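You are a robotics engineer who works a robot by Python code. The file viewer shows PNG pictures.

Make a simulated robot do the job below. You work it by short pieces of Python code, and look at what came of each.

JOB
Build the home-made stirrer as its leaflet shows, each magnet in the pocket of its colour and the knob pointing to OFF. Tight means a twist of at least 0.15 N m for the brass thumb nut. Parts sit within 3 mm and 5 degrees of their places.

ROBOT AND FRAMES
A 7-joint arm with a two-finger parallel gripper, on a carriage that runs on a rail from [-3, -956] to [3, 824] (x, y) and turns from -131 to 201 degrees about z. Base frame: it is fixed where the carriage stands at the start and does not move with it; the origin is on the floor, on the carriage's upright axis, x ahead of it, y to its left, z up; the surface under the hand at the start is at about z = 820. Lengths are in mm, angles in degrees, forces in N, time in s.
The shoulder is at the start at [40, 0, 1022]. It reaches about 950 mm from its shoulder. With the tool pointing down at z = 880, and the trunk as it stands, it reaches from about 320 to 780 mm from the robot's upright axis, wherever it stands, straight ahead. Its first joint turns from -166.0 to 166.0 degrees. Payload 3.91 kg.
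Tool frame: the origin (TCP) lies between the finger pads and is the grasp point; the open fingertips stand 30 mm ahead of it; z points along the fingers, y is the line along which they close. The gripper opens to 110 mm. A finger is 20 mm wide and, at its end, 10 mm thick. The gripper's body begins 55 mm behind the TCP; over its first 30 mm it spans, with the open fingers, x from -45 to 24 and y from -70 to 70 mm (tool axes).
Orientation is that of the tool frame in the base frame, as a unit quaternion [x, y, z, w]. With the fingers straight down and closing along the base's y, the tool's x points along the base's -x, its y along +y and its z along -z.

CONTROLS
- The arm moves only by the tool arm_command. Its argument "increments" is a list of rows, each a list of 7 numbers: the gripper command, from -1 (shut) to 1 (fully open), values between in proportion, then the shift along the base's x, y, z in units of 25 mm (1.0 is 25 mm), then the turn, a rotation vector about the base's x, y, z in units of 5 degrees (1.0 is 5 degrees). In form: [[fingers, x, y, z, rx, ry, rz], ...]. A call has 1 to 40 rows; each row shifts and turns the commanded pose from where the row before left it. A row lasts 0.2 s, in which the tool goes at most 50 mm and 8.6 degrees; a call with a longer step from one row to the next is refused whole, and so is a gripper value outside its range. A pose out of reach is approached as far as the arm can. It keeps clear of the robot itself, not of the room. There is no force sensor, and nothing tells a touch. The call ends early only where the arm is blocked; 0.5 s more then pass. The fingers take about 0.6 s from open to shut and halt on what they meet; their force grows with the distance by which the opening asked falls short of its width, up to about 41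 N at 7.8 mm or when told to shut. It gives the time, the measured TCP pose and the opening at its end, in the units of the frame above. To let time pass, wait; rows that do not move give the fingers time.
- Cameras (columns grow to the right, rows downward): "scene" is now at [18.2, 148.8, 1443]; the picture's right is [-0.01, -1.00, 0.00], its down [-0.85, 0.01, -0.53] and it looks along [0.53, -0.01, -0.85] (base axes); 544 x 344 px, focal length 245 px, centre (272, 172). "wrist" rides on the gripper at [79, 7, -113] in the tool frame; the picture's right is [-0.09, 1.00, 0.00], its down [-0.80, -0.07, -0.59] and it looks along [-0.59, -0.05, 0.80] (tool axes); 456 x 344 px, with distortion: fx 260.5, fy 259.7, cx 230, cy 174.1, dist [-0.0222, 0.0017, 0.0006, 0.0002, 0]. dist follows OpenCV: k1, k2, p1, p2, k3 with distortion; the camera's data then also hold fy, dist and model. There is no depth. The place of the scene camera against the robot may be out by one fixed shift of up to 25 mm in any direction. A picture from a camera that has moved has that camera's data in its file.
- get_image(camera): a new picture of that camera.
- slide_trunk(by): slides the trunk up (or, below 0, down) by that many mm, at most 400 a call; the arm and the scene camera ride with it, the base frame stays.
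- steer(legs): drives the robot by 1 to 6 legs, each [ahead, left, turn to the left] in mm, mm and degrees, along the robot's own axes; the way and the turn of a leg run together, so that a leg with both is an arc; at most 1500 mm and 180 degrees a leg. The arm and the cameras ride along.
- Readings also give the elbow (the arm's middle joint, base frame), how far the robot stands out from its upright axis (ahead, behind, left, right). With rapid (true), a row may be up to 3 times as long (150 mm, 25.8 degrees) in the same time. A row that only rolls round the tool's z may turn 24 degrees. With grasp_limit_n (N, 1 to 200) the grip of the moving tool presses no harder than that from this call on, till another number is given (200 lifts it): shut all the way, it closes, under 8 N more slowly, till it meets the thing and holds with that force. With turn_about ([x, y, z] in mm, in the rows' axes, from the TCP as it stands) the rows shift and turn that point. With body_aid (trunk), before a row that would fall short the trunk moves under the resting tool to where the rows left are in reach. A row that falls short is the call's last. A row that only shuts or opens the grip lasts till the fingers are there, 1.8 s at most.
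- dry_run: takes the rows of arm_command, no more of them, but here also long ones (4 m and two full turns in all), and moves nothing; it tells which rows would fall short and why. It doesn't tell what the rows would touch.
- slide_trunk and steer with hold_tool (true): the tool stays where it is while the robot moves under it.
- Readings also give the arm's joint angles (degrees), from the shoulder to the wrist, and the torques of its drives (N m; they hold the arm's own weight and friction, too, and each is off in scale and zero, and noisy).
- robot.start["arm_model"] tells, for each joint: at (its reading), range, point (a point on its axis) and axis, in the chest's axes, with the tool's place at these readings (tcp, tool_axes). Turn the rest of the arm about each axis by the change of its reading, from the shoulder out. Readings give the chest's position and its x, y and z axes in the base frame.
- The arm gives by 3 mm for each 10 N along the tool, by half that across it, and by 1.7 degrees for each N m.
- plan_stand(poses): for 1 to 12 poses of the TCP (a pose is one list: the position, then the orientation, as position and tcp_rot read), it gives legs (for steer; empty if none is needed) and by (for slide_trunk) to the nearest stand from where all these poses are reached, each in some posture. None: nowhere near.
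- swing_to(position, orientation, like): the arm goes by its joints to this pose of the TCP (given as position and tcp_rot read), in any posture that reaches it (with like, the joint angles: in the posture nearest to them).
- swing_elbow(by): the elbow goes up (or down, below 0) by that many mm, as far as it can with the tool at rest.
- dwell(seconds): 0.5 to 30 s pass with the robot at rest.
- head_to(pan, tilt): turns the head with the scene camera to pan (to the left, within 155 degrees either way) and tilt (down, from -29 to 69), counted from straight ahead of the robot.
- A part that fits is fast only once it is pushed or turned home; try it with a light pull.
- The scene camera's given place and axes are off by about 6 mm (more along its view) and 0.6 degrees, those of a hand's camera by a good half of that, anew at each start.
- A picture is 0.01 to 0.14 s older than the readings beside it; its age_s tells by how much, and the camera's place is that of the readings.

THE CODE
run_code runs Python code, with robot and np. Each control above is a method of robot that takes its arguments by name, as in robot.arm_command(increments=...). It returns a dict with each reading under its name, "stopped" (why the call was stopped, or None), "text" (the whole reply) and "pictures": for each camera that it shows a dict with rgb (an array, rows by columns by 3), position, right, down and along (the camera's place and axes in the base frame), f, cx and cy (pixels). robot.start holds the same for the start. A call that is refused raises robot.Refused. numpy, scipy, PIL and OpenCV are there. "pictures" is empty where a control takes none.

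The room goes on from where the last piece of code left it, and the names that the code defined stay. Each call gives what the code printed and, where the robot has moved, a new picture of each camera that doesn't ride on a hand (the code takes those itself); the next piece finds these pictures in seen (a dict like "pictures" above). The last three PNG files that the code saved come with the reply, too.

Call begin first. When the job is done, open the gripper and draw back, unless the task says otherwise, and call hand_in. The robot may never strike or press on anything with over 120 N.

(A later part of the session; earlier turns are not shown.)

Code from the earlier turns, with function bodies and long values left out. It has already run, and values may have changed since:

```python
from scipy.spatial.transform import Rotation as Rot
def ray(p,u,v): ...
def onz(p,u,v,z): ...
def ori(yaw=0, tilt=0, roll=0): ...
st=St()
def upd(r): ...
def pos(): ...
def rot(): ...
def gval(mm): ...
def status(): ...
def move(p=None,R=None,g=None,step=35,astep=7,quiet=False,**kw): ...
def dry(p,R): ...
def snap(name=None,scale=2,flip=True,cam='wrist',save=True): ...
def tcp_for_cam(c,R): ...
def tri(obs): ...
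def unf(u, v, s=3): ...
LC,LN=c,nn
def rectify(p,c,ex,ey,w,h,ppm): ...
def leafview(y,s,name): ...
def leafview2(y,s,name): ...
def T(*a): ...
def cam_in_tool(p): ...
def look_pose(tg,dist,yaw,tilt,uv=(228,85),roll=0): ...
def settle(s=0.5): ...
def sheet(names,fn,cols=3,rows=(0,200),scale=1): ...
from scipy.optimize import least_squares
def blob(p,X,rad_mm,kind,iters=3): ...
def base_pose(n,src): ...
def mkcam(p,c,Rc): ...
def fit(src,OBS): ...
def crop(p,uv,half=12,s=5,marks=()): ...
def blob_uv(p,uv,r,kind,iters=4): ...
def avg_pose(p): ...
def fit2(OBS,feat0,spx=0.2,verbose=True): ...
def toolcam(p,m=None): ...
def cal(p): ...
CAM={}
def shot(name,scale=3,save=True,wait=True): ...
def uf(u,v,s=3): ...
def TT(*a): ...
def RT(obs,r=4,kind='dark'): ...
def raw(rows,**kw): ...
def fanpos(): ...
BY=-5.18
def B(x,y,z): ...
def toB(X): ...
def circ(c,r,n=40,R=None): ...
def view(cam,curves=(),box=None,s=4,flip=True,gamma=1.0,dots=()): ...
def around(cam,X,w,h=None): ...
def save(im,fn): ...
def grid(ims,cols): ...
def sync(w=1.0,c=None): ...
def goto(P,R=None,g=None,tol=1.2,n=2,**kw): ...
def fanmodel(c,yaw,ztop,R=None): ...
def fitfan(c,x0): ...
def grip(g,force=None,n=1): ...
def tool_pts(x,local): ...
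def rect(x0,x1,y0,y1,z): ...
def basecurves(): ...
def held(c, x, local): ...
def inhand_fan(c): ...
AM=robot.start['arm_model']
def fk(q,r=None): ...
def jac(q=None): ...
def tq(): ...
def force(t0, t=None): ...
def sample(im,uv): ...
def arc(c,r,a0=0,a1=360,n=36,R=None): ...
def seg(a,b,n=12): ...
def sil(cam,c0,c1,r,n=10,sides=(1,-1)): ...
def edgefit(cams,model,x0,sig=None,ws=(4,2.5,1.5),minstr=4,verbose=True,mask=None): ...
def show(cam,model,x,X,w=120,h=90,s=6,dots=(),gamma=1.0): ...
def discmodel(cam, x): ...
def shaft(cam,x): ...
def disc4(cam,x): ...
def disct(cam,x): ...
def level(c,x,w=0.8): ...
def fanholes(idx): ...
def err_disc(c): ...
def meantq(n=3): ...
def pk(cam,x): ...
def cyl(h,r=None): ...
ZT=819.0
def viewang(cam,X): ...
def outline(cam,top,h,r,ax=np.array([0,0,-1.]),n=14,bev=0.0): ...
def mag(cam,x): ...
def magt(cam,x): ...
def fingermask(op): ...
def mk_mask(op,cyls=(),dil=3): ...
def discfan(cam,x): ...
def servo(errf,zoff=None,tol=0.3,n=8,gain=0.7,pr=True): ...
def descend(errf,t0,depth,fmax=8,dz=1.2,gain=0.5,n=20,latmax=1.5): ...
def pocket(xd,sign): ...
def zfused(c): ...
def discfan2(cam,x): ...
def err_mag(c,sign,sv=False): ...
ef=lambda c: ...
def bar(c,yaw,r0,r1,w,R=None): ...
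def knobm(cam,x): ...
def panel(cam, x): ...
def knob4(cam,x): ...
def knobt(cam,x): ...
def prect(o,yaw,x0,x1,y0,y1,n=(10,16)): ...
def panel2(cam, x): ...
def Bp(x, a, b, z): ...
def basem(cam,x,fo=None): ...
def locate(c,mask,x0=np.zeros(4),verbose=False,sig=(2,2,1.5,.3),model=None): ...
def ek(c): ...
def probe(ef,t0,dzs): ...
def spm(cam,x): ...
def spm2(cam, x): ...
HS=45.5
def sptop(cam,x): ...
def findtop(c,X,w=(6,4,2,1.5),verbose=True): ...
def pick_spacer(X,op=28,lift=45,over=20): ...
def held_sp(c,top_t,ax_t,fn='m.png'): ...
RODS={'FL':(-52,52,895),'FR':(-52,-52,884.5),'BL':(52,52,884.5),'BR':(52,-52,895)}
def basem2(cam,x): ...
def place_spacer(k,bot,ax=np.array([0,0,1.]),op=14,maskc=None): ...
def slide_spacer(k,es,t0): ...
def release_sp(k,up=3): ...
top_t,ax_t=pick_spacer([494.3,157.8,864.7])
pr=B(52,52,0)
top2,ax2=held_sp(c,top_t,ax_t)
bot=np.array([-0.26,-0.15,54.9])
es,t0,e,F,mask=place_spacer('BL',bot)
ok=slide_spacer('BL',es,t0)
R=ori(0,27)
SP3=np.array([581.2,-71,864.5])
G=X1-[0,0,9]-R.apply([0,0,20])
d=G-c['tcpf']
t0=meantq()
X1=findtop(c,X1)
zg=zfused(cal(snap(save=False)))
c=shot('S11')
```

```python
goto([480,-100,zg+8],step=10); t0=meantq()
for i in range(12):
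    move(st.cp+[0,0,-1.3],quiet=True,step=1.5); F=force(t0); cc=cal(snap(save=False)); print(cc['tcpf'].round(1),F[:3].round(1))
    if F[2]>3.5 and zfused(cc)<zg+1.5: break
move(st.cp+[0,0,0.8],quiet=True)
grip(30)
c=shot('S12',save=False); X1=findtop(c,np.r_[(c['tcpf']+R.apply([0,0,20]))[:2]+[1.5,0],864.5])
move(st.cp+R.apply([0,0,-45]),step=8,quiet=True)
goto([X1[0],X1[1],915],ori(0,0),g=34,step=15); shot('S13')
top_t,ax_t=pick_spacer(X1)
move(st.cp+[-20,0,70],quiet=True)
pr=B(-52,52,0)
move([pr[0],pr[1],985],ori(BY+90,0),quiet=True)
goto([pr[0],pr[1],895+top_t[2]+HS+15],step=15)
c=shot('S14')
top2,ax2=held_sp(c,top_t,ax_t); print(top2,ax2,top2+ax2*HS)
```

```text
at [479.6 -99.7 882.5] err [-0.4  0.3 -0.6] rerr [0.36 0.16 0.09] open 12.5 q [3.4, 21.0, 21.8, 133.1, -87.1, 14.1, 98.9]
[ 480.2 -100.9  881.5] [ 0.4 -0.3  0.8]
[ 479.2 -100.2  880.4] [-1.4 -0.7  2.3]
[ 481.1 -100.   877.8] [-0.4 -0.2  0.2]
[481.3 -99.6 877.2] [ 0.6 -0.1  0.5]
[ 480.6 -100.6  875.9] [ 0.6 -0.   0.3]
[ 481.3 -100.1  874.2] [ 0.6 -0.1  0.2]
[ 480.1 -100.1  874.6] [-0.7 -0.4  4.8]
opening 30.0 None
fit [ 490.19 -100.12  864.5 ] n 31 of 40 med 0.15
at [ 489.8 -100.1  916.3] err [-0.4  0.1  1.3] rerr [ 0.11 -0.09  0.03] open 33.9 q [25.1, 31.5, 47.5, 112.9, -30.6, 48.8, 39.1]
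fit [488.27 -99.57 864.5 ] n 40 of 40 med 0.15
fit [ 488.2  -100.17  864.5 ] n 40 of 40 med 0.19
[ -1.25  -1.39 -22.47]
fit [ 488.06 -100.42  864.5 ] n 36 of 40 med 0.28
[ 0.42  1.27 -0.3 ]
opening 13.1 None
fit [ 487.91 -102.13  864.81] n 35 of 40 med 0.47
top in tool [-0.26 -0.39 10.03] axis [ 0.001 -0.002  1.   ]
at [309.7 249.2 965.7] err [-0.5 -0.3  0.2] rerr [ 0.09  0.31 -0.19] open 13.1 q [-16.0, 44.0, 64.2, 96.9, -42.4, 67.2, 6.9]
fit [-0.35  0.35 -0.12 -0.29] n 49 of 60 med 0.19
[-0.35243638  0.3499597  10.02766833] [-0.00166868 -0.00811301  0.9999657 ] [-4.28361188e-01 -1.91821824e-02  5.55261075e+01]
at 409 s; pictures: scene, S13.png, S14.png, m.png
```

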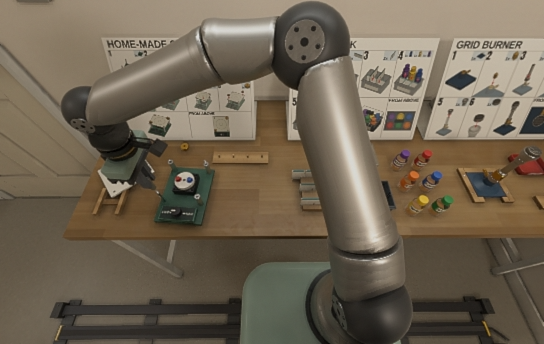

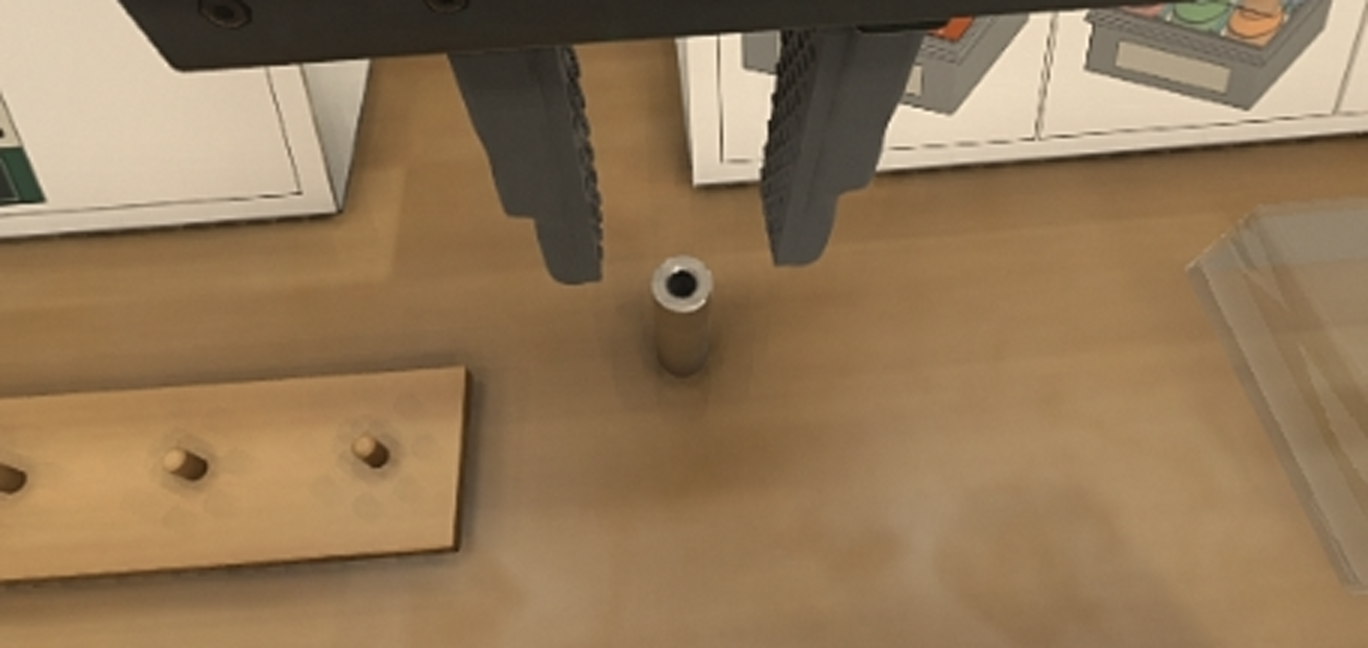

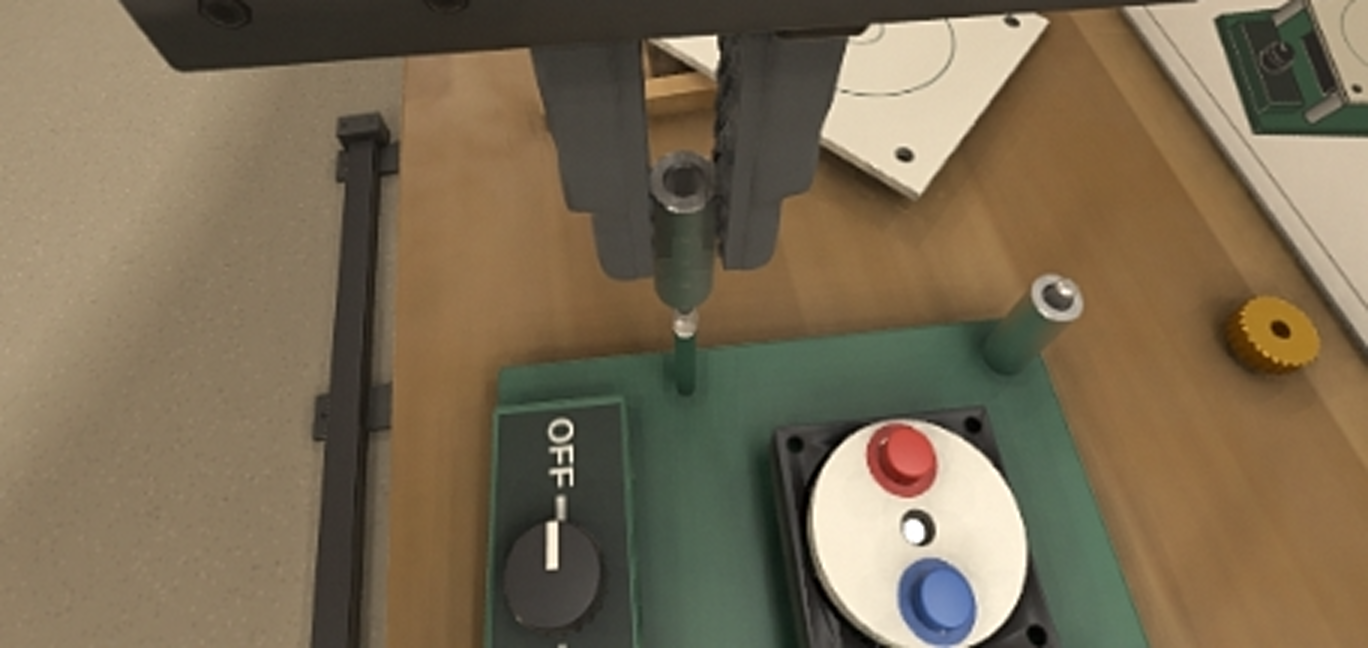

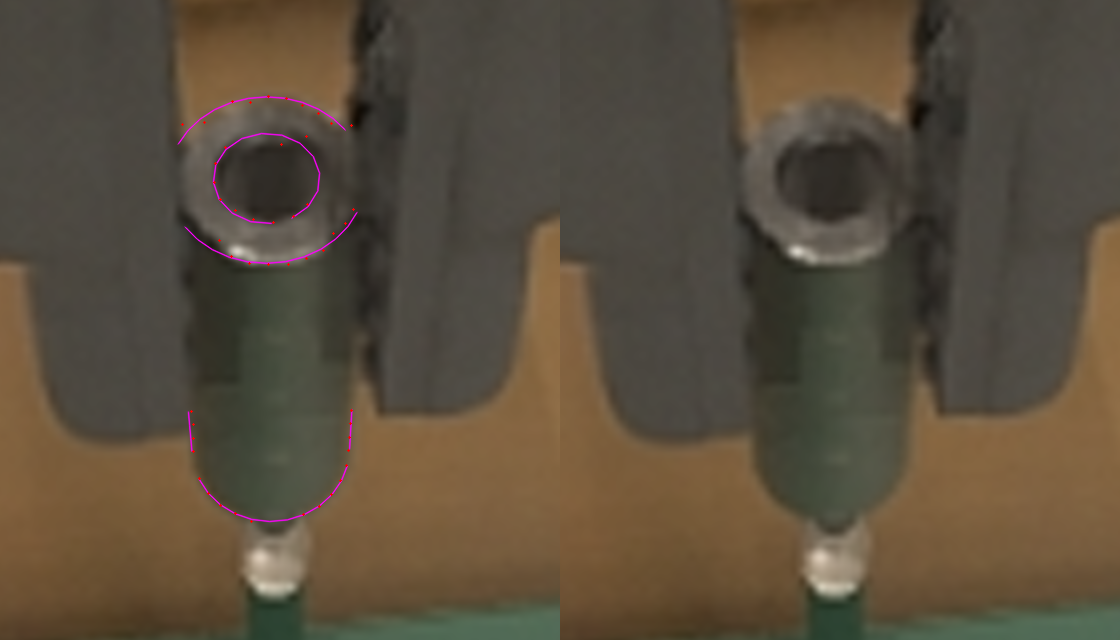

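```python
bot=np.array([-0.4,-0.05,55.5])
es,t0,e,F,mask=place_spacer('FL',bot)
assert e[2]>4 and F[2]<6
ok=slide_spacer('FL',es,t0); print(ok)
release_sp('FL')
move([350,195,965],ori(BY+90,10),g=110,quiet=True)
c=shot('S15',save=False); x,dots=locate(c,mk_mask(110),model=basem2,verbose=True)
save(view(c,[circ(Bp(x,a,b,878.7),7) for a,b,_ in RODS.values()],s=3),'S15.png')
move([345,195,965],ori(BY,5),quiet=True)
c=shot('S16',save=False); x,dots=locate(c,mk_mask(110),model=basem2,verbose=True)
save(view(c,[circ(Bp(x,a,b,878.7),7) for a,b,_ in RODS.values()],s=3),'S16.png')
```

```text
[  0.24  -0.7  -15.23]
servo [-1.18  0.51 -4.72]
servo [-1.16  1.4  -3.75]
servo [ 0.71 -0.5  -4.5 ]
servo [ 0.79 -0.63 -4.4 ]
z 954.3 e [-0.21  0.41 -4.46] F [-0.  -0.   0.4]
z 952.9 e [-0.22  1.52 -2.47] F [ 0.1 -0.5  0.6]
z 951.5 e [-0.98 -0.03 -1.26] F [-0.2 -0.3  0. ]
z 950.1 e [ 0.12 -0.14 -0.58] F [ 0.2 -0.1  1. ]
z 948.7 e [ 0.05 -0.08  0.69] F [ 0.3 -0.1  0.6]
z 947.3 e [0.24 0.55 2.52] F [ 0.6  2.  -0.2]
z 945.9 e [0.07 0.73 4.65] F [ 0.4 -0.   0.5]
z 944.5 e [0.13 0.71 5.67] F [0.4 0.3 0.5]
e [0.14 0.72 5.65] F [0.4 0.3 0.5]
e [ 0.3   0.24 12.21] F [ 0.3  0.8 -0.9]
e [ 0.15  0.58 17.42] F [ 0.3  0.2 -0.1]
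e [ 0.47  0.3  24.87] F [ 0.5  0.4 -0.4]
e [ 0.51  0.13 29.91] F [0.7 0.5 0.2]
e [ 0.42  0.35 36.57] F [ 0.9  0.8 -0.1]
e [ 0.27 -0.21 41.24] F [ 1.2  1.5 -1.1]
e [ 0.41 -0.29 47.77] F [ 1.3 -0.3 -1. ]
e [ 0.31 -0.37 53.38] F [ 1.2  1.5 -0.7]
e [ 0.28 -0.36 55.16] F [ 1.1  1.1 -0.4]
e [ 0.23 -0.34 56.12] F [ 1.3  1.2 -0.6]
e [ 0.38 -0.36 58.34] F [ 1.4  1.6 -1. ]
e [ 0.36 -0.32 59.33] F [ 1.5  1.1 -1. ]
e [ 0.42 -0.32 60.39] F [ 1.7  1.4 -0.8]
e [ 0.38 -0.38 60.94] F [1.5 0.5 4.1]
e [ 0.41 -0.37 60.96] F [-1.   0.5  6.1]
depth 61.0 of 62.0
True
opening 26.8 None
fit [ 1.36  1.18 -0.42  0.13] n 214 of 276 med 0.16
fit [ 0.08 -0.82 -0.78  0.2 ] n 176 of 276 med 0.19
at 435 s; pictures: scene, S15.png, S16.png
```

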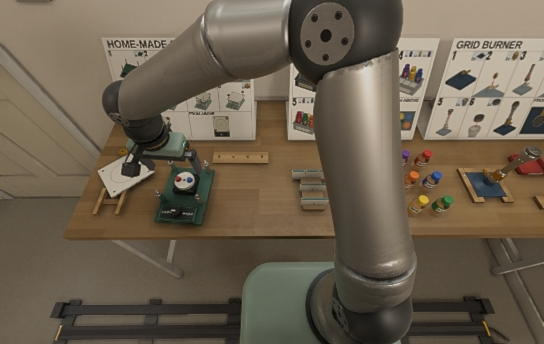

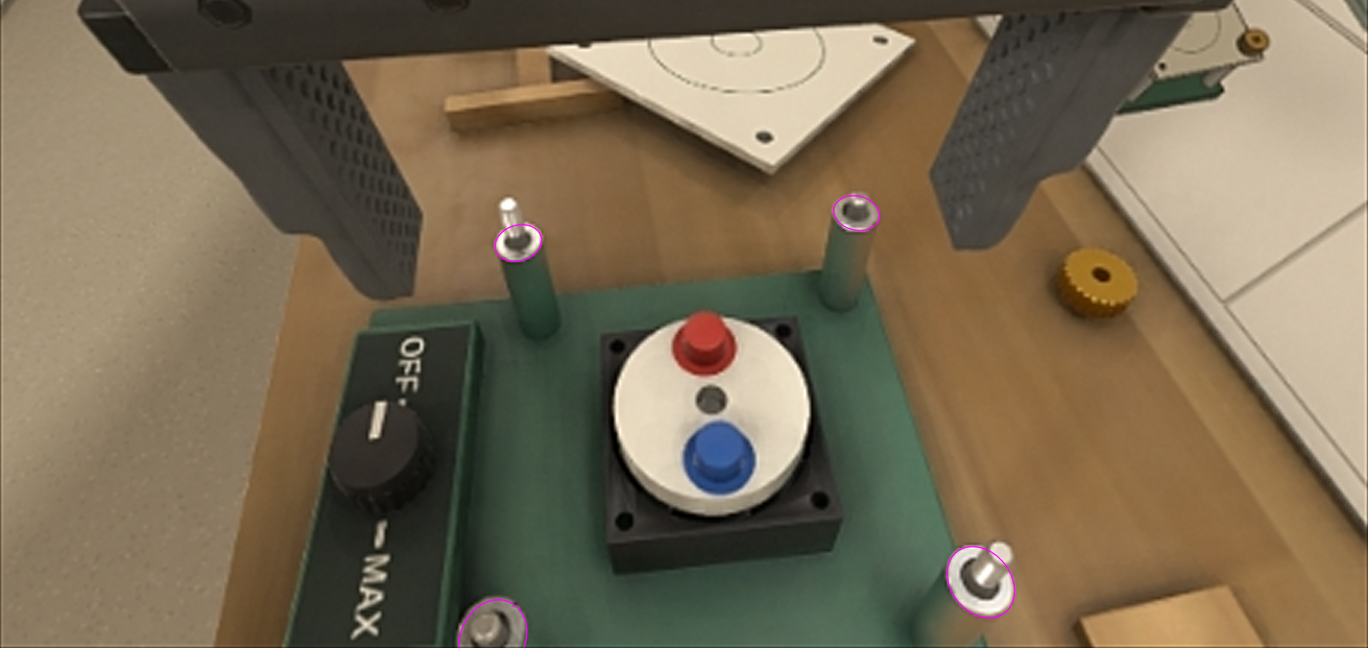

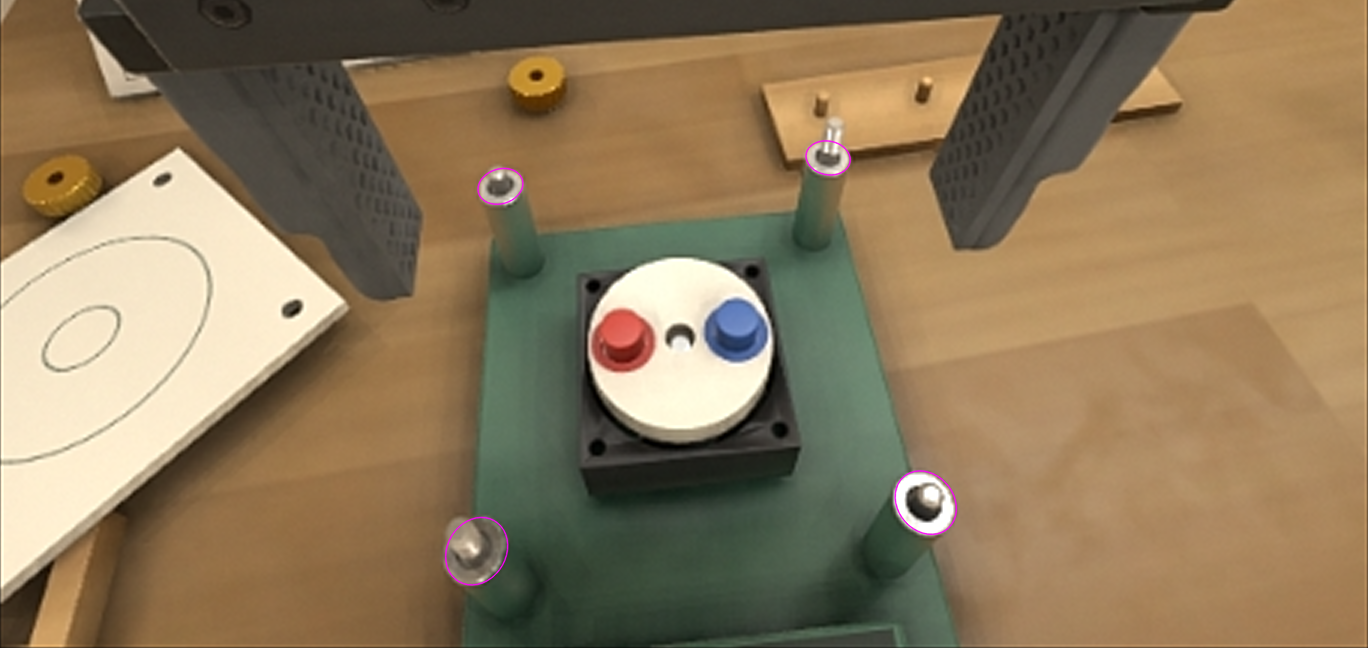

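```python
tc=toolcam(CAM['A2'])
def onx(p,u,v,x):
    o,d=ray(p,u,v); return o+d*(x-o[0])/d[0]
for nm,(u,v) in {'barTL':(64,312),'barBL':(172,455),'barTR':(1320,257),'barBR':(1225,392),'greenL':(0,205),'greenL2':(95,288),'greenR':(1368,130),'greenR2':(1285,215),'carL':(77,395),'carR':(1272,330)}.items():
    print(nm,onx(tc,*unf(u,v),24).round(1),onx(tc,*unf(u,v),20).round(1))
tc=toolcam(CAM['S14'])
for nm,(u,v) in {'stepL':(567,208),'stepR':(810,193),'tipL':(610,277),'tipR':(765,268),'upL':(530,45),'upR':(850,36)}.items(): print(nm,onx(tc,*uf(u,v),10).round(1))
print('left edge',[onz(CAM['P0'],*uf(u,v),ZT).round(1) for u,v in [(398,62),(366,315),(332,645)]],[onz(CAM['P1'],*uf(u,v),ZT).round(1) for u,v in [(235,241),(600,211),(900,187)]])
print('front edge',[onz(CAM['K8'],*uf(u,v),ZT).round(1) for u,v in [(479,60),(483,350),(487,640)]],[onz(CAM['S14'],*uf(u,v),ZT).round(1) for u,v in [(404,62),(387,640)]])
def nutm(cam,x): return [arc(x[:3],x[3],n=28),arc(x[:3],x[4],n=14)]
X=TT(('S15',1101,274),('S14',1281,329),('S7',987,353),('S4',318,196),('D7',1116,148)); print(X)
ims=[]
for n in ['S7','S14','S4']:
    xn,dots=edgefit(CAM[n],nutm,[*X[0],12.5,3],sig=[2,2,.01,1,1],ws=(3,2,1.5)); ims.append(show(CAM[n],nutm,xn,xn[:3],50,50,9,dots[0]))
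save(np.hstack(ims),'m.png'); NUT2=X[0]
```

```text
barTL [ 24.   53.3 -75.1] [ 20.   56.7 -72.1]
barBL [ 24.   53.9 -57. ] [ 20.   57.2 -52.7]
barTR [ 24.  -56.1 -72.6] [ 20.  -60.8 -69.4]
barBR [ 24.  -57.1 -55. ] [ 20.  -61.9 -50.5]
greenL [ 24.   52.  -84.7] [ 20.   55.2 -82.4]
greenL2 [ 24.   49.6 -77.2] [ 20.   52.7 -74.3]
greenR [ 24.  -51.8 -84.7] [ 20.  -56.2 -82.4]
greenR2 [ 24.  -49.6 -77.3] [ 20.  -53.8 -74.4]
carL [ 24.   57.8 -65.9] [ 20.   61.5 -62.2]
carR [ 24.  -57.  -63.8] [ 20.  -61.7 -60. ]
stepL [10.  20.9 -0.6]
stepR [ 10.  -21.2   1.1]
tipL [10.  15.7 27.7]
tipR [ 10.  -15.8  29.8]
upL [ 10.   20.7 -41.8]
upR [ 10.  -21.2 -39.1]
left edge [array([563.6, 501.8, 819. ]), array([449.6, 503. , 819. ]), array([347.6, 502.4, 819. ])] [array([217.9, 501.4, 819. ]), array([381.8, 501.3, 819. ]), array([521.1, 500.2, 819. ])]
front edge [array([214.7, 310.7, 819. ]), array([213.5, 207.1, 819. ]), array([212.6, 141.1, 819. ])] [array([215. , 419.4, 819. ]), array([213.7, 198.4, 819. ])]
(array([506.08925908, 229.33919476, 835.75324769]), [0.91, 0.58, 0.3, 0.45, 0.56])
fit [505.58 229.22 835.75  11.68   2.99] n 42 of 42 med 0.06
fit [504.89 229.02 835.75  11.85   2.98] n 42 of 42 med 0.16
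fit [506.41 229.55 835.75  11.82   2.97] n 42 of 42 med 0.15
at 435 s; pictures: m.png
```

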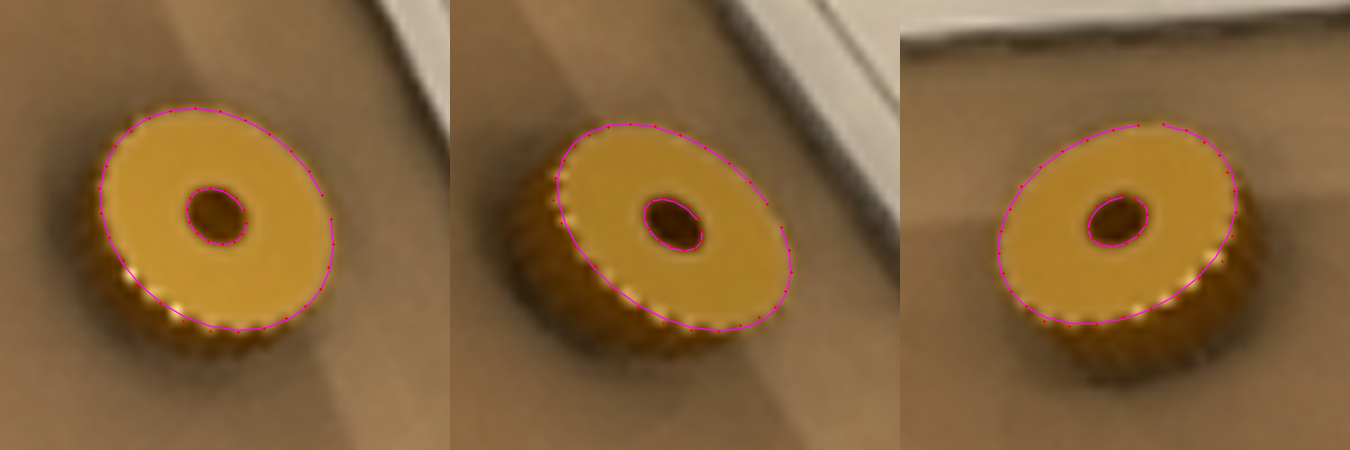

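```python
move([420,200,1000],ori(0,0),g=42,quiet=True)
r=upd(robot.steer(legs=[[0,350,0]],hold_tool=True)); print(r['text'])
st.cp=pos(); st.cR=ori(0,0)
goto([440,400,980],ori(0,0))
goto([488,423.5,885],ori(40.7,0),step=20)
c=shot('U0')
xn,dots=edgefit([CAM[n] for n in ['U0','P0','P1','P2','S16','B0']],nutm,[488,423.5,834,11.8,3],sig=[3,3,3,1,1],ws=(4,3,2,1.5))
```

```text
time: 443.6
position: [421.8, 194.9, 996.5]
tcp_rot: [0.006, 1.0, 0.0, 0.0]
opening: 42.6
joint angles: [39.6, 9.4, 51.1, 122.1, -9.1, 52.2, 16.7]
joint torques: [0.72, -8.0, 2.16, -7.27, -0.08, -0.02, 0.15]
elbow: [125.9, 115.6, 1390.0]
trunk travel left (down, up): [-467.0, 123.0]
robot x, y, heading: [1.0, 149.9, -0.6]
stands out: [475.0, 209.0, 887.0, 1315.0]
chest position: [0.4, 148.5, 1021.3]
chest axes: [[0.9999, -0.0119, 0.0], [0.0119, 0.9999, -0.0001], [0.0, 0.0001, 1.0]]
head pan, tilt: [-0.8, 57.8]
at [440.1 399.6 980.7] err [ 0.1 -0.4  0.7] rerr [ 0.15 -0.05 -0.67] open 42.6 q [6.1, 26.1, 48.9, 107.4, -23.2, 56.9, 52.9]
at [488.4 423.8 884.6] err [ 0.4  0.3 -0.4] rerr [ 0.35  0.08 -0.7 ] open 42.6 q [2.7, 44.3, 48.9, 100.9, -40.1, 53.8, 22.3]
fit [487.92 423.89 832.97  12.04   3.05] n 234 of 252 med 0.33
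at 449 s; pictures: scene, U0.png
```

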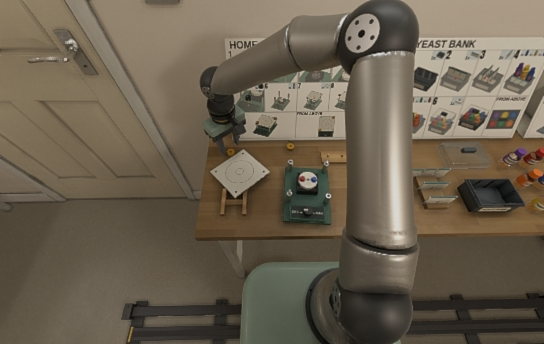

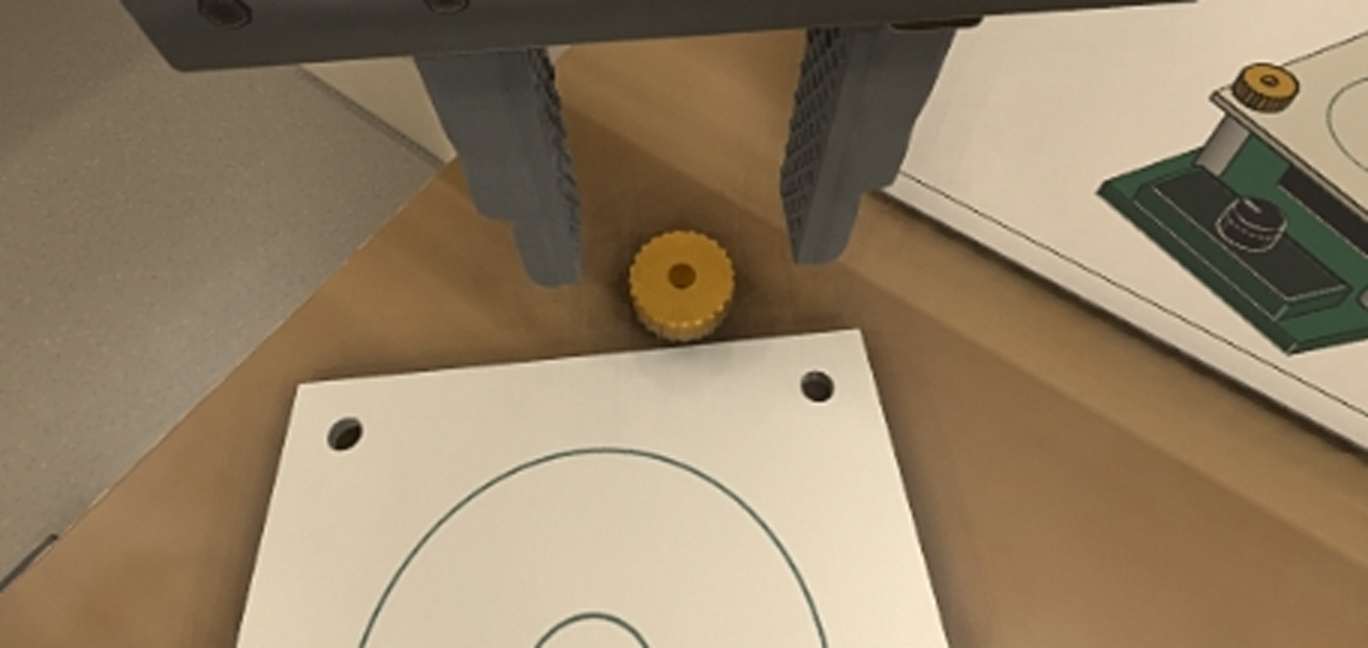

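```python
def syncR():
    c=cal(snap(save=False)); st.cR=c['Rf']
syncR()
def nut3(cam,x): return nutm(cam,np.r_[x[:3],11.9,3])
def pick_nut(X,R,over=9,force_n=30,op=38):
    X=np.array(X,float); c=shot('tmp',save=False)
    X1,_=edgefit(c,nut3,X,sig=[5,5,.01],ws=(6,4,2,1.5)); d=X1+[0,0,30-over]-c['tcpf']
    assert np.linalg.norm(d[:2])<5,'moved'
    move(st.cp+d+[0,0,over+3],R,g=op,step=8,quiet=True)
    c=shot('tmp',save=False); X1,_=edgefit(c,nut3,X1,sig=[5,5,.01],ws=(6,4,2,1.5)); d=X1+[0,0,30-over]-c['tcpf']; print(d.round(2))
    assert np.linalg.norm(d[:2])<4,'moved'
    move(st.cp+d*[.8,.8,1],step=5,quiet=True)
    c=shot('tmp',save=False); z1=zfused(c)
    grip(0,force_n); c=shot('tmp2',save=False); zg=(z1+zfused(c))/2
    move(st.cp+[0,0,30],step=10,quiet=True)
    return zg
zg=pick_nut([488,423.8,833],ori(40.7,0)); print(zg)
shot('U1')
move([470,410,960],quiet=True)
move([390,50,960],ori(0,0),quiet=True)
goto([390,50,zg+7],step=15); t0=meantq()
def setdown(zg,t0):
    for i in range(12):
        move(st.cp+[0,0,-1.3],quiet=True,step=1.5); F=force(t0); cc=cal(snap(save=False)); print(cc['tcpf'].round(1),F[:3].round(1))
        if F[2]>3.5 and zfused(cc)<zg+1.5: break
    move(st.cp+[0,0,0.8],quiet=True)
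setdown(zg,t0); grip(40); move(st.cp+[0,0,30],quiet=True,step=10)
c=shot('U2'); NUT1,_=edgefit(c,nut3,[390,50,833],sig=[5,5,.01],ws=(6,4,2,1.5))
move(st.cp+[0,0,75],quiet=True)
```

```text
fit [487.99 424.33 833.  ] n 41 of 42 med 0.26
fit [488.14 424.69 833.  ] n 41 of 42 med 0.26
[  0.28   1.63 -12.79]
opening 22.8 None
854.7040933092587
at [390.3  49.3 861.8] err [ 0.3 -0.7  0.1] rerr [-0.15  0.13  0.02] open 22.8 q [51.3, 24.8, 41.1, 132.7, -31.6, 32.3, 14.0]
[389.5  49.5 861.3] [ 0.2 -0.1  0.9]
[390.8  48.  859.8] [-0.4 -0.   0.7]
[389.7  49.6 858. ] [-0.5 -0.1  1.2]
[390.5  49.1 857.3] [ 0.2 -0.5  1.3]
[392.1  48.7 856.3] [-0.1 -0.1  0.2]
[390.3  49.2 854.7] [ 0.3 -0.1  0.5]
[390.1  49.2 854.1] [0.7 0.1 1. ]
[390.2  49.1 854.1] [-3.3 -0.6  8.5]
opening 40.1 None
fit [389.66  49.41 833.  ] n 42 of 42 med 0.26
at 470 s; pictures: scene, U1.png, U2.png
```

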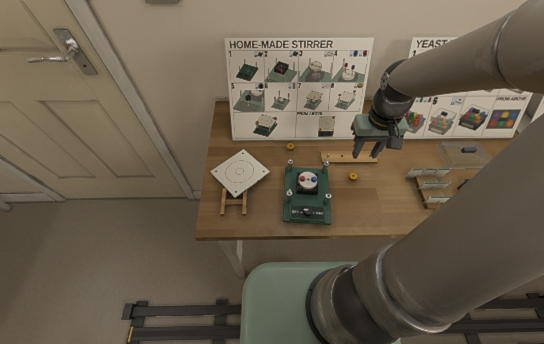

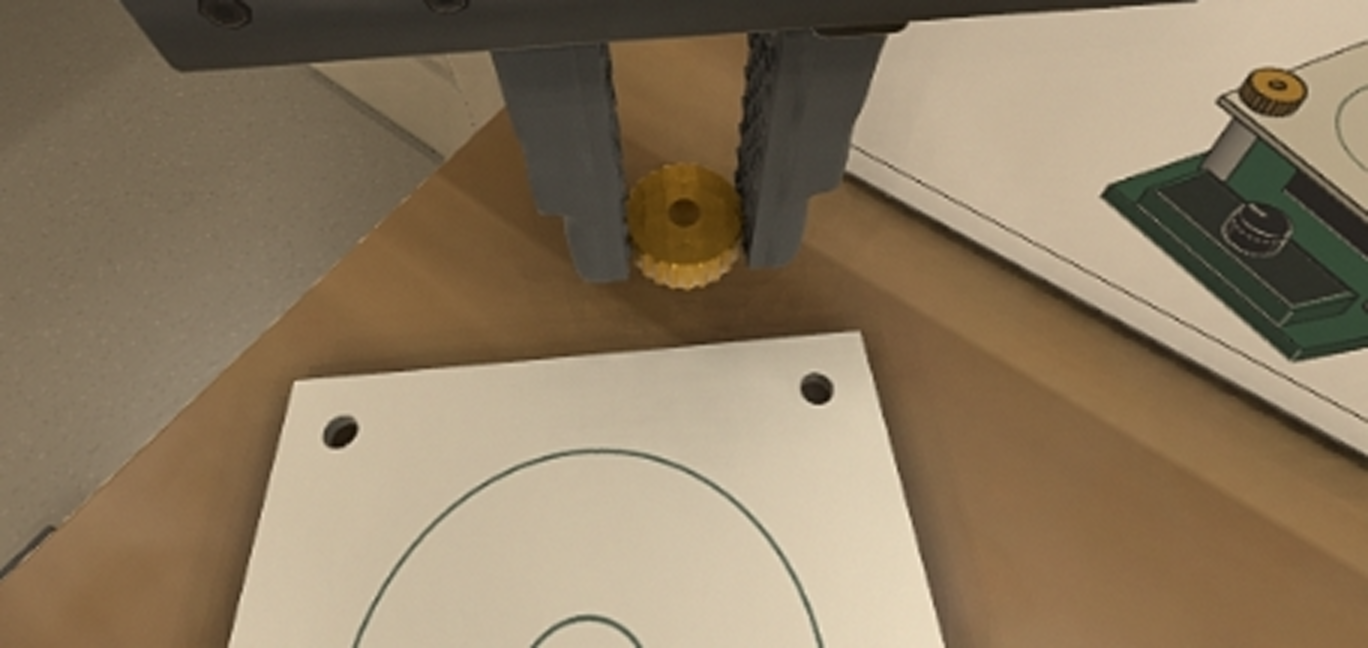

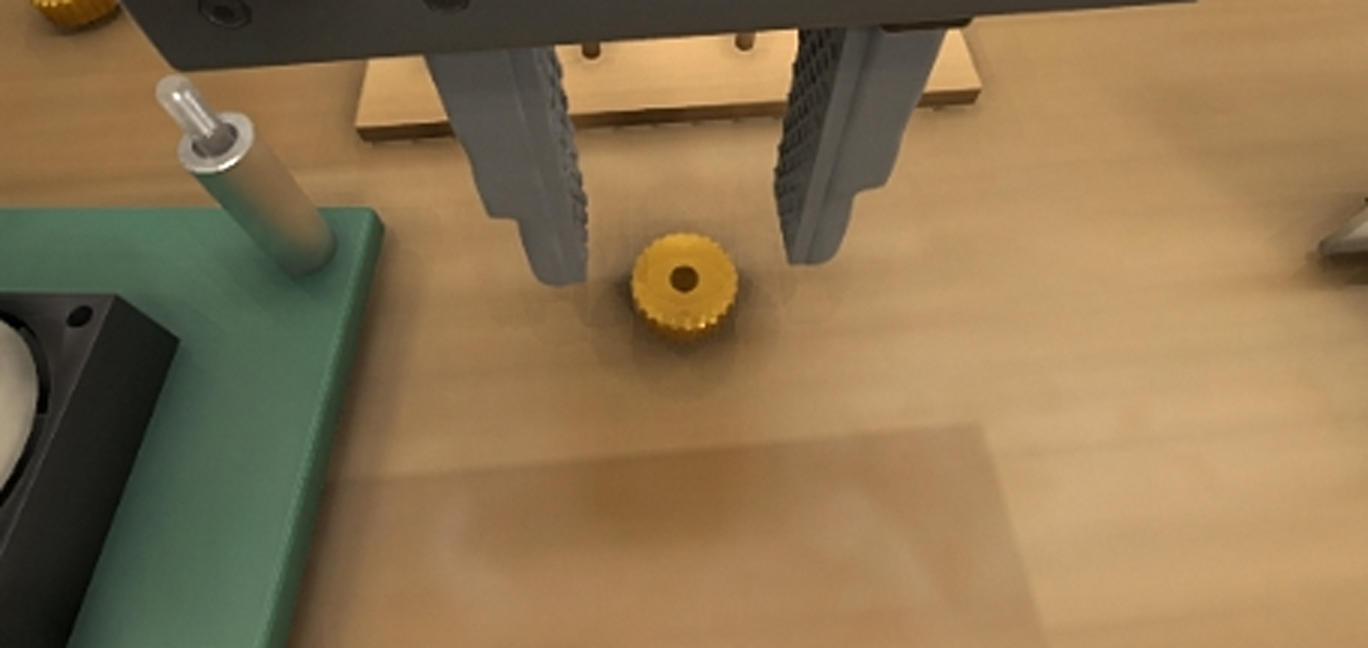

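```python
def Rh(yaw,pitch=0,up=1):
    # level tool, closing upright; pitch>0 = nose down; up=1: camera on the left
    z=np.array([1,0,0.]); y=np.array([0,0,up*1.]); M=np.stack([np.cross(y,z),y,z],1)
    return Rot.from_euler('z',yaw,degrees=True)*Rot.from_euler('y',pitch,degrees=True)*Rot.from_matrix(M)
TA=np.array(AM['tool_axes']).T; LIM=np.array(AM['range'])
def fkfull(q,chest):
    T=np.eye(4); pts=[]
    for i in range(7):
        a=np.array(AM['axis'][i]); a=a/np.linalg.norm(a); p=np.array(AM['point'][i])
        pts.append(T[:3,:3]@p+T[:3,3])
        Rm=Rot.from_rotvec(a*np.radians(q[i]-AM['at'][i])).as_matrix()
        M=np.eye(4); M[:3,:3]=Rm; M[:3,3]=p-Rm@p; T=T@M
    return T[:3,:3]@np.array(AM['tcp'])+T[:3,3]+chest,Rot.from_matrix(T[:3,:3]@TA),np.array(pts)+chest
def ik(P,R,chest,q0):
    q0=np.clip(np.array(q0,float),LIM[:,0]+1,LIM[:,1]-1)
    def res(q):
        p,r,_=fkfull(q,chest); return np.r_[p-P,3*(r*R.inv()).as_rotvec(degrees=True),0.01*(q-q0)]
    s=least_squares(res,q0,bounds=(LIM[:,0],LIM[:,1])); return s.x,np.abs(s.fun[:6]).max(),fkfull(s.x,chest)[2]
PICK=np.array([474,536,821.]); PLACE=B(-75,29,882)
for cy in (-250,-150,150,300,450,600,800):
    ch=np.array([0,cy,1021.])
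    for nm,P,R in (('pick',PICK,Rh(-90)),('place',PLACE,Rh(BY))):
        best=[]
        for q0 in ([-40,50,20,80,60,60,0],[-40,50,20,80,-60,-60,0],[-70,50,20,80,0,90,90],[-70,50,20,80,-90,90,90],[70,50,-20,80,90,90,90],[0,50,20,80,-90,90,-90]):
            q,e,pts=ik(P,R,ch,q0)
            if e<0.5: best.append((q.round(0).tolist(),pts[3].round(0).tolist()))
        print(cy,nm,best[:3])
```

```text
-250 pick []
-250 place [([-99.0, 57.0, -17.0, 103.0, 99.0, -78.0, 68.0], [-1.0, 87.0, 1196.0]), ([-59.0, 63.0, 34.0, 103.0, 70.0, -115.0, 65.0], [205.0, 62.0, 1167.0]), ([-138.0, 114.0, -90.0, 103.0, 30.0, 41.0, 172.0], [-192.0, 10.0, 864.0])]
-150 pick []
-150 place [([-104.0, 53.0, -22.0, 122.0, 98.0, -73.0, 82.0], [-24.0, 170.0, 1220.0]), ([-55.0, 57.0, 32.0, 122.0, 76.0, -115.0, 79.0], [215.0, 138.0, 1200.0]), ([-147.0, 112.0, -80.0, 122.0, 31.0, 29.0, 172.0], [-235.0, 70.0, 873.0])]
150 pick []
150 place []
300 pick [([-50.0, 74.0, -8.0, 70.0, -45.0, 111.0, -121.0], [284.0, 586.0, 1087.0]), ([-45.0, 74.0, 0.0, 70.0, -51.0, 115.0, -117.0], [304.0, 567.0, 1089.0]), ([-47.0, 74.0, -3.0, 70.0, 131.0, -114.0, 62.0], [297.0, 574.0, 1089.0])]
300 place []
450 pick [([-43.0, 66.0, -12.0, 94.0, -51.0, 94.0, -112.0], [312.0, 690.0, 1140.0]), ([-18.0, 68.0, 21.0, 94.0, 111.0, -115.0, 80.0], [383.0, 577.0, 1130.0]), ([-27.0, 66.0, 9.0, 94.0, -63.0, 107.0, -104.0], [359.0, 620.0, 1142.0])]
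450 place []
600 pick [([-37.0, 65.0, -23.0, 108.0, -59.0, 76.0, -108.0], [334.0, 807.0, 1148.0]), ([-2.0, 64.0, 19.0, 108.0, 98.0, -108.0, 83.0], [397.0, 624.0, 1155.0]), ([-22.0, 62.0, -5.0, 108.0, -70.0, 90.0, -101.0], [368.0, 731.0, 1167.0])]
600 place [([56.0, 55.0, -29.0, 130.0, 113.0, 112.0, -82.0], [208.0, 316.0, 1214.0]), ([64.0, 52.0, -20.0, 130.0, -71.0, -105.0, 95.0], [169.0, 306.0, 1228.0]), ([77.0, 49.0, -7.0, 130.0, -76.0, -95.0, 92.0], [108.0, 295.0, 1240.0])]
800 pick [([-30.0, 75.0, -43.0, 111.0, -70.0, 50.0, -102.0], [379.0, 962.0, 1091.0]), ([35.0, 68.0, 32.0, 111.0, 63.0, -115.0, 74.0], [349.0, 605.0, 1132.0]), ([-16.0, 66.0, -27.0, 111.0, -83.0, 66.0, -98.0], [392.0, 883.0, 1143.0])]
800 place [([74.0, 61.0, -16.0, 91.0, 108.0, 96.0, -59.0], [126.0, 460.0, 1171.0]), ([74.0, 61.0, -16.0, 91.0, -72.0, -96.0, 121.0], [127.0, 460.0, 1171.0]), ([78.0, 60.0, -10.0, 91.0, -76.0, -92.0, 120.0], [103.0, 457.0, 1176.0])]
at 470 s; pictures: none, as the robot has not moved
```

```python
def plateR(x): return Rot.from_rotvec([x[4],x[5],0],degrees=True)*Rot.from_euler('z',x[3],degrees=True)
def platem(cam,x):
    R=plateR(x); f=lambda a,b,z=0:x[:3]+R.apply([a,b,z]); m=[]
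    for k in range(4):
        Rk=Rot.from_euler('z',90*k,degrees=True); a=Rk.apply([65,-60,0]); b=Rk.apply([65,60,0])
        m.append(seg(f(*a),f(*b),14)); m.append(arc(f(*Rk.apply([52,52,0])),4,n=12,R=R))
    return m
move([400,250,975],quiet=True)
goto([415,392,955],ori(40.7,0),g=76)
c=shot('V0',save=False)
xp,dots=edgefit(c,platem,[412.6,391.9,831.5,40.7,-4.0,5.4],mask=mk_mask(76),ws=(5,3,2,1.5))
save(view(c,[a for a,b in platem(c,xp)],s=3,dots=dots[0]),'V0.png')
print('leaf corner',TT(('P0',579,84),('P1',1020,298),('P2',333,323),('S16',112,99)))
print('rail ends',TT(('P0',541,602),('P1',523,297),('P2',797,622)),TT(('S16',124,516),('P2',905,424)))
```

```text
at [415.9 391.2 955. ] err [ 0.9 -0.8 -0. ] rerr [-0.44  0.19 -0.07] open 75.9 q [14.7, 30.8, 61.1, 113.4, -33.1, 55.8, 21.6]
fit [412.59 391.78 830.85  40.42  -4.34   5.14] n 86 of 104 med 0.2
leaf corner (array([542.11326907, 422.17192455, 822.66420642]), [0.41, 0.86, 0.71, 0.98])
rail ends (array([354.0052528 , 437.54398796, 832.74165123]), [0.69, 0.31, 0.96]) (array([346.02384348, 364.5551366 , 829.80625735]), [5.03, 5.03])
at 474 s; pictures: scene, V0.png
```

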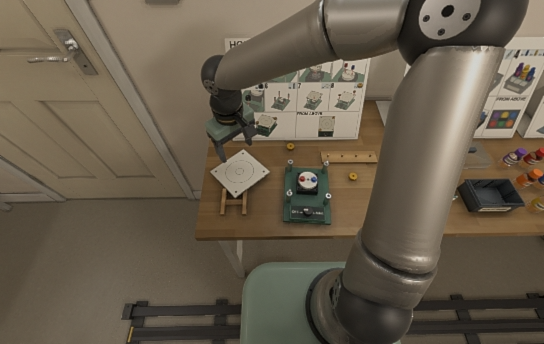

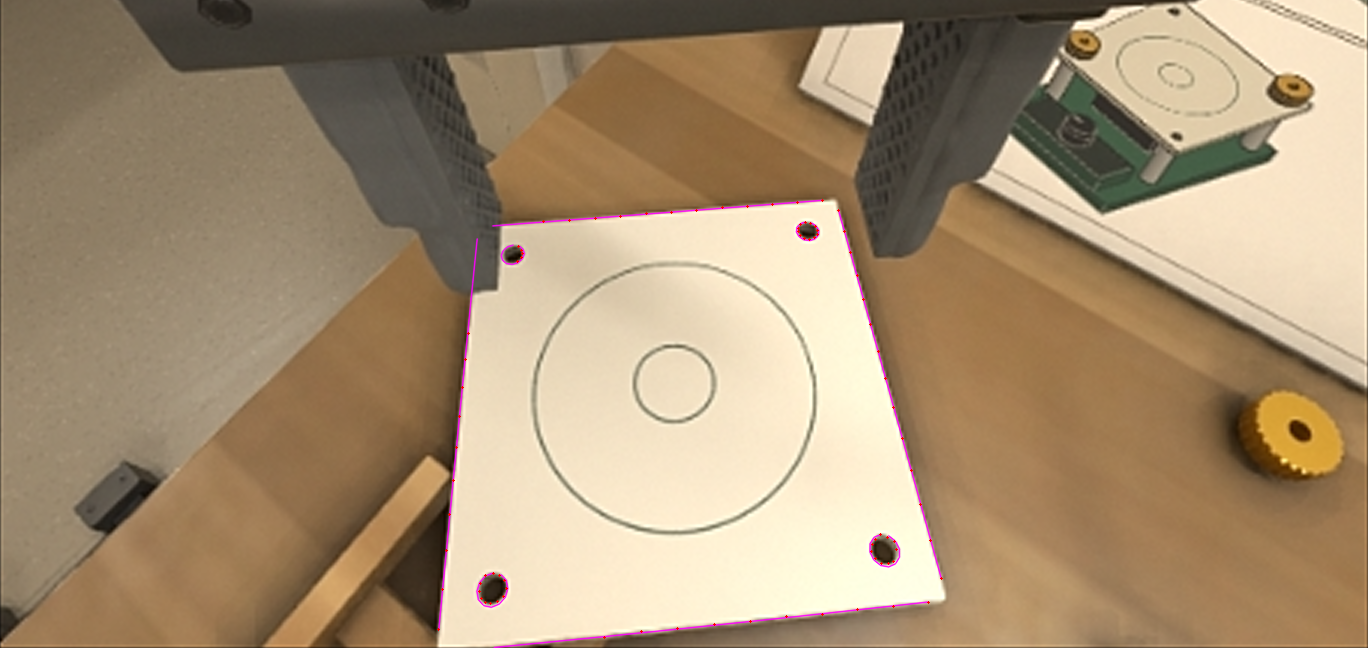

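```python
def press(t0,fmin,n=12,dz=1.2):
    for i in range(n):
        F=force(t0)
        if F[2]>fmin: break
        move(st.cp+[0,0,-dz],quiet=True,step=1.5)
    print('press',pos(),st.cp.round(1),F.round(1)); return F
def fitplate(c,x0,op,flat=False,sv=None,ws=(8,5,3,1.5)):
    xp,dots=edgefit(c,platem,x0,mask=mk_mask(op),ws=ws,sig=[1e3,1e3,1e3,1e3,1e3,1e3] if not flat else [1e3,1e3,2,1e3,.2,.2])
    if sv: save(view(c,[a for a,b in platem(c,xp)],s=3,dots=dots[0]),sv)
    return xp
fw=np.array([np.cos(np.radians(40.4)),np.sin(np.radians(40.4)),0])
G=np.r_[xp[:2],866]+8*fw
goto(G,ori(40.4,0),step=15); t0=meantq()
press(t0,5)
p0=st.cp.copy()
move(st.cp+[7,-2,0],step=2,quiet=True); print(force(t0).round(1))
c=shot('V1',save=False); xp1=fitplate(c,xp+[5,-1.5,0,0,0,0],76,sv='V1.png'); print(c['tcpf'])
```

```text
at [419.  396.  866.2] err [ 0.3 -1.   0.2] rerr [-0.46  0.09  0.22] open 75.9 q [6.4, 39.2, 51.2, 115.8, -43.2, 46.5, 29.3]
press [418.1 397.8 863.1] [418.7 397.  860. ] [-0.3 -1.1  7.6  0.1  0.  -0. ]
[-1.9  0.4  5.4 -0.  -0.  -0. ]
fit [418.16 391.2  832.    40.25  -4.18   5.21] n 47 of 104 med 0.2
[424.71744488 395.59282661 863.634844  ]
at 481 s; pictures: scene, V1.png
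```

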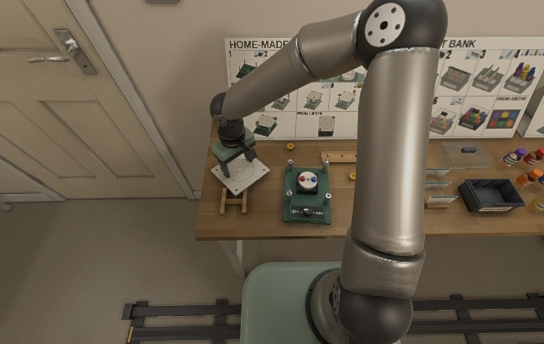

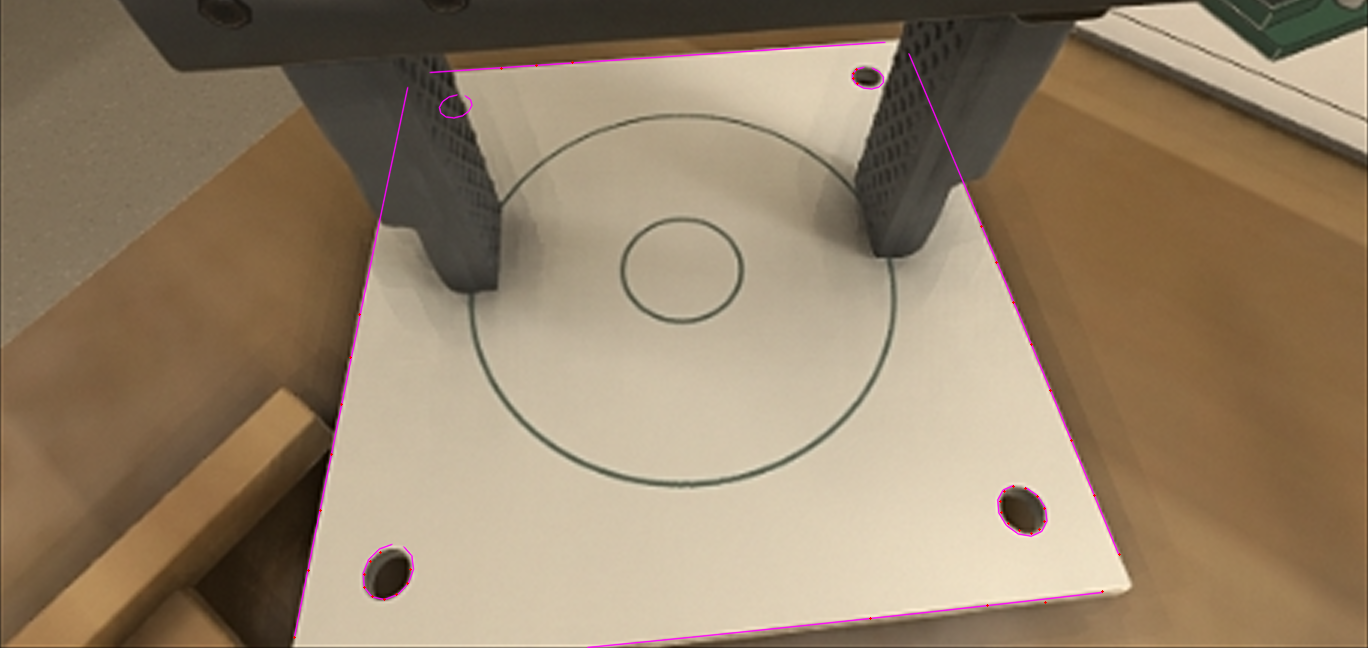

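```python
for i in range(6):
    move(st.cp+[3,-1,0],step=1.5,quiet=True); F=force(t0); print(pos(),F.round(1))
    if F[2]<1.5: break
move(st.cp+[0,0,45],step=10,quiet=True)
c=shot('V2')
```

```text
[426.7 394.6 862.2] [-1.9  1.2  5.2  0.  -0.  -0.1]
[431.5 394.  863.1] [-1.4  1.   4.6 -0.   0.  -0. ]
[434.2 391.5 861.6] [-1.4 -0.3  3.7  0.  -0.  -0. ]
[437.4 390.5 862.6] [-0.8  0.3  2.   0.   0.  -0. ]
[440.3 389.6 862.7] [-1.3  1.2  4.1 -0.   0.  -0. ]
[444.  387.7 860.7] [ 0.6  0.4 -2.  -0.   0.2 -0. ]
at 488 s; pictures: scene, V2.png
```

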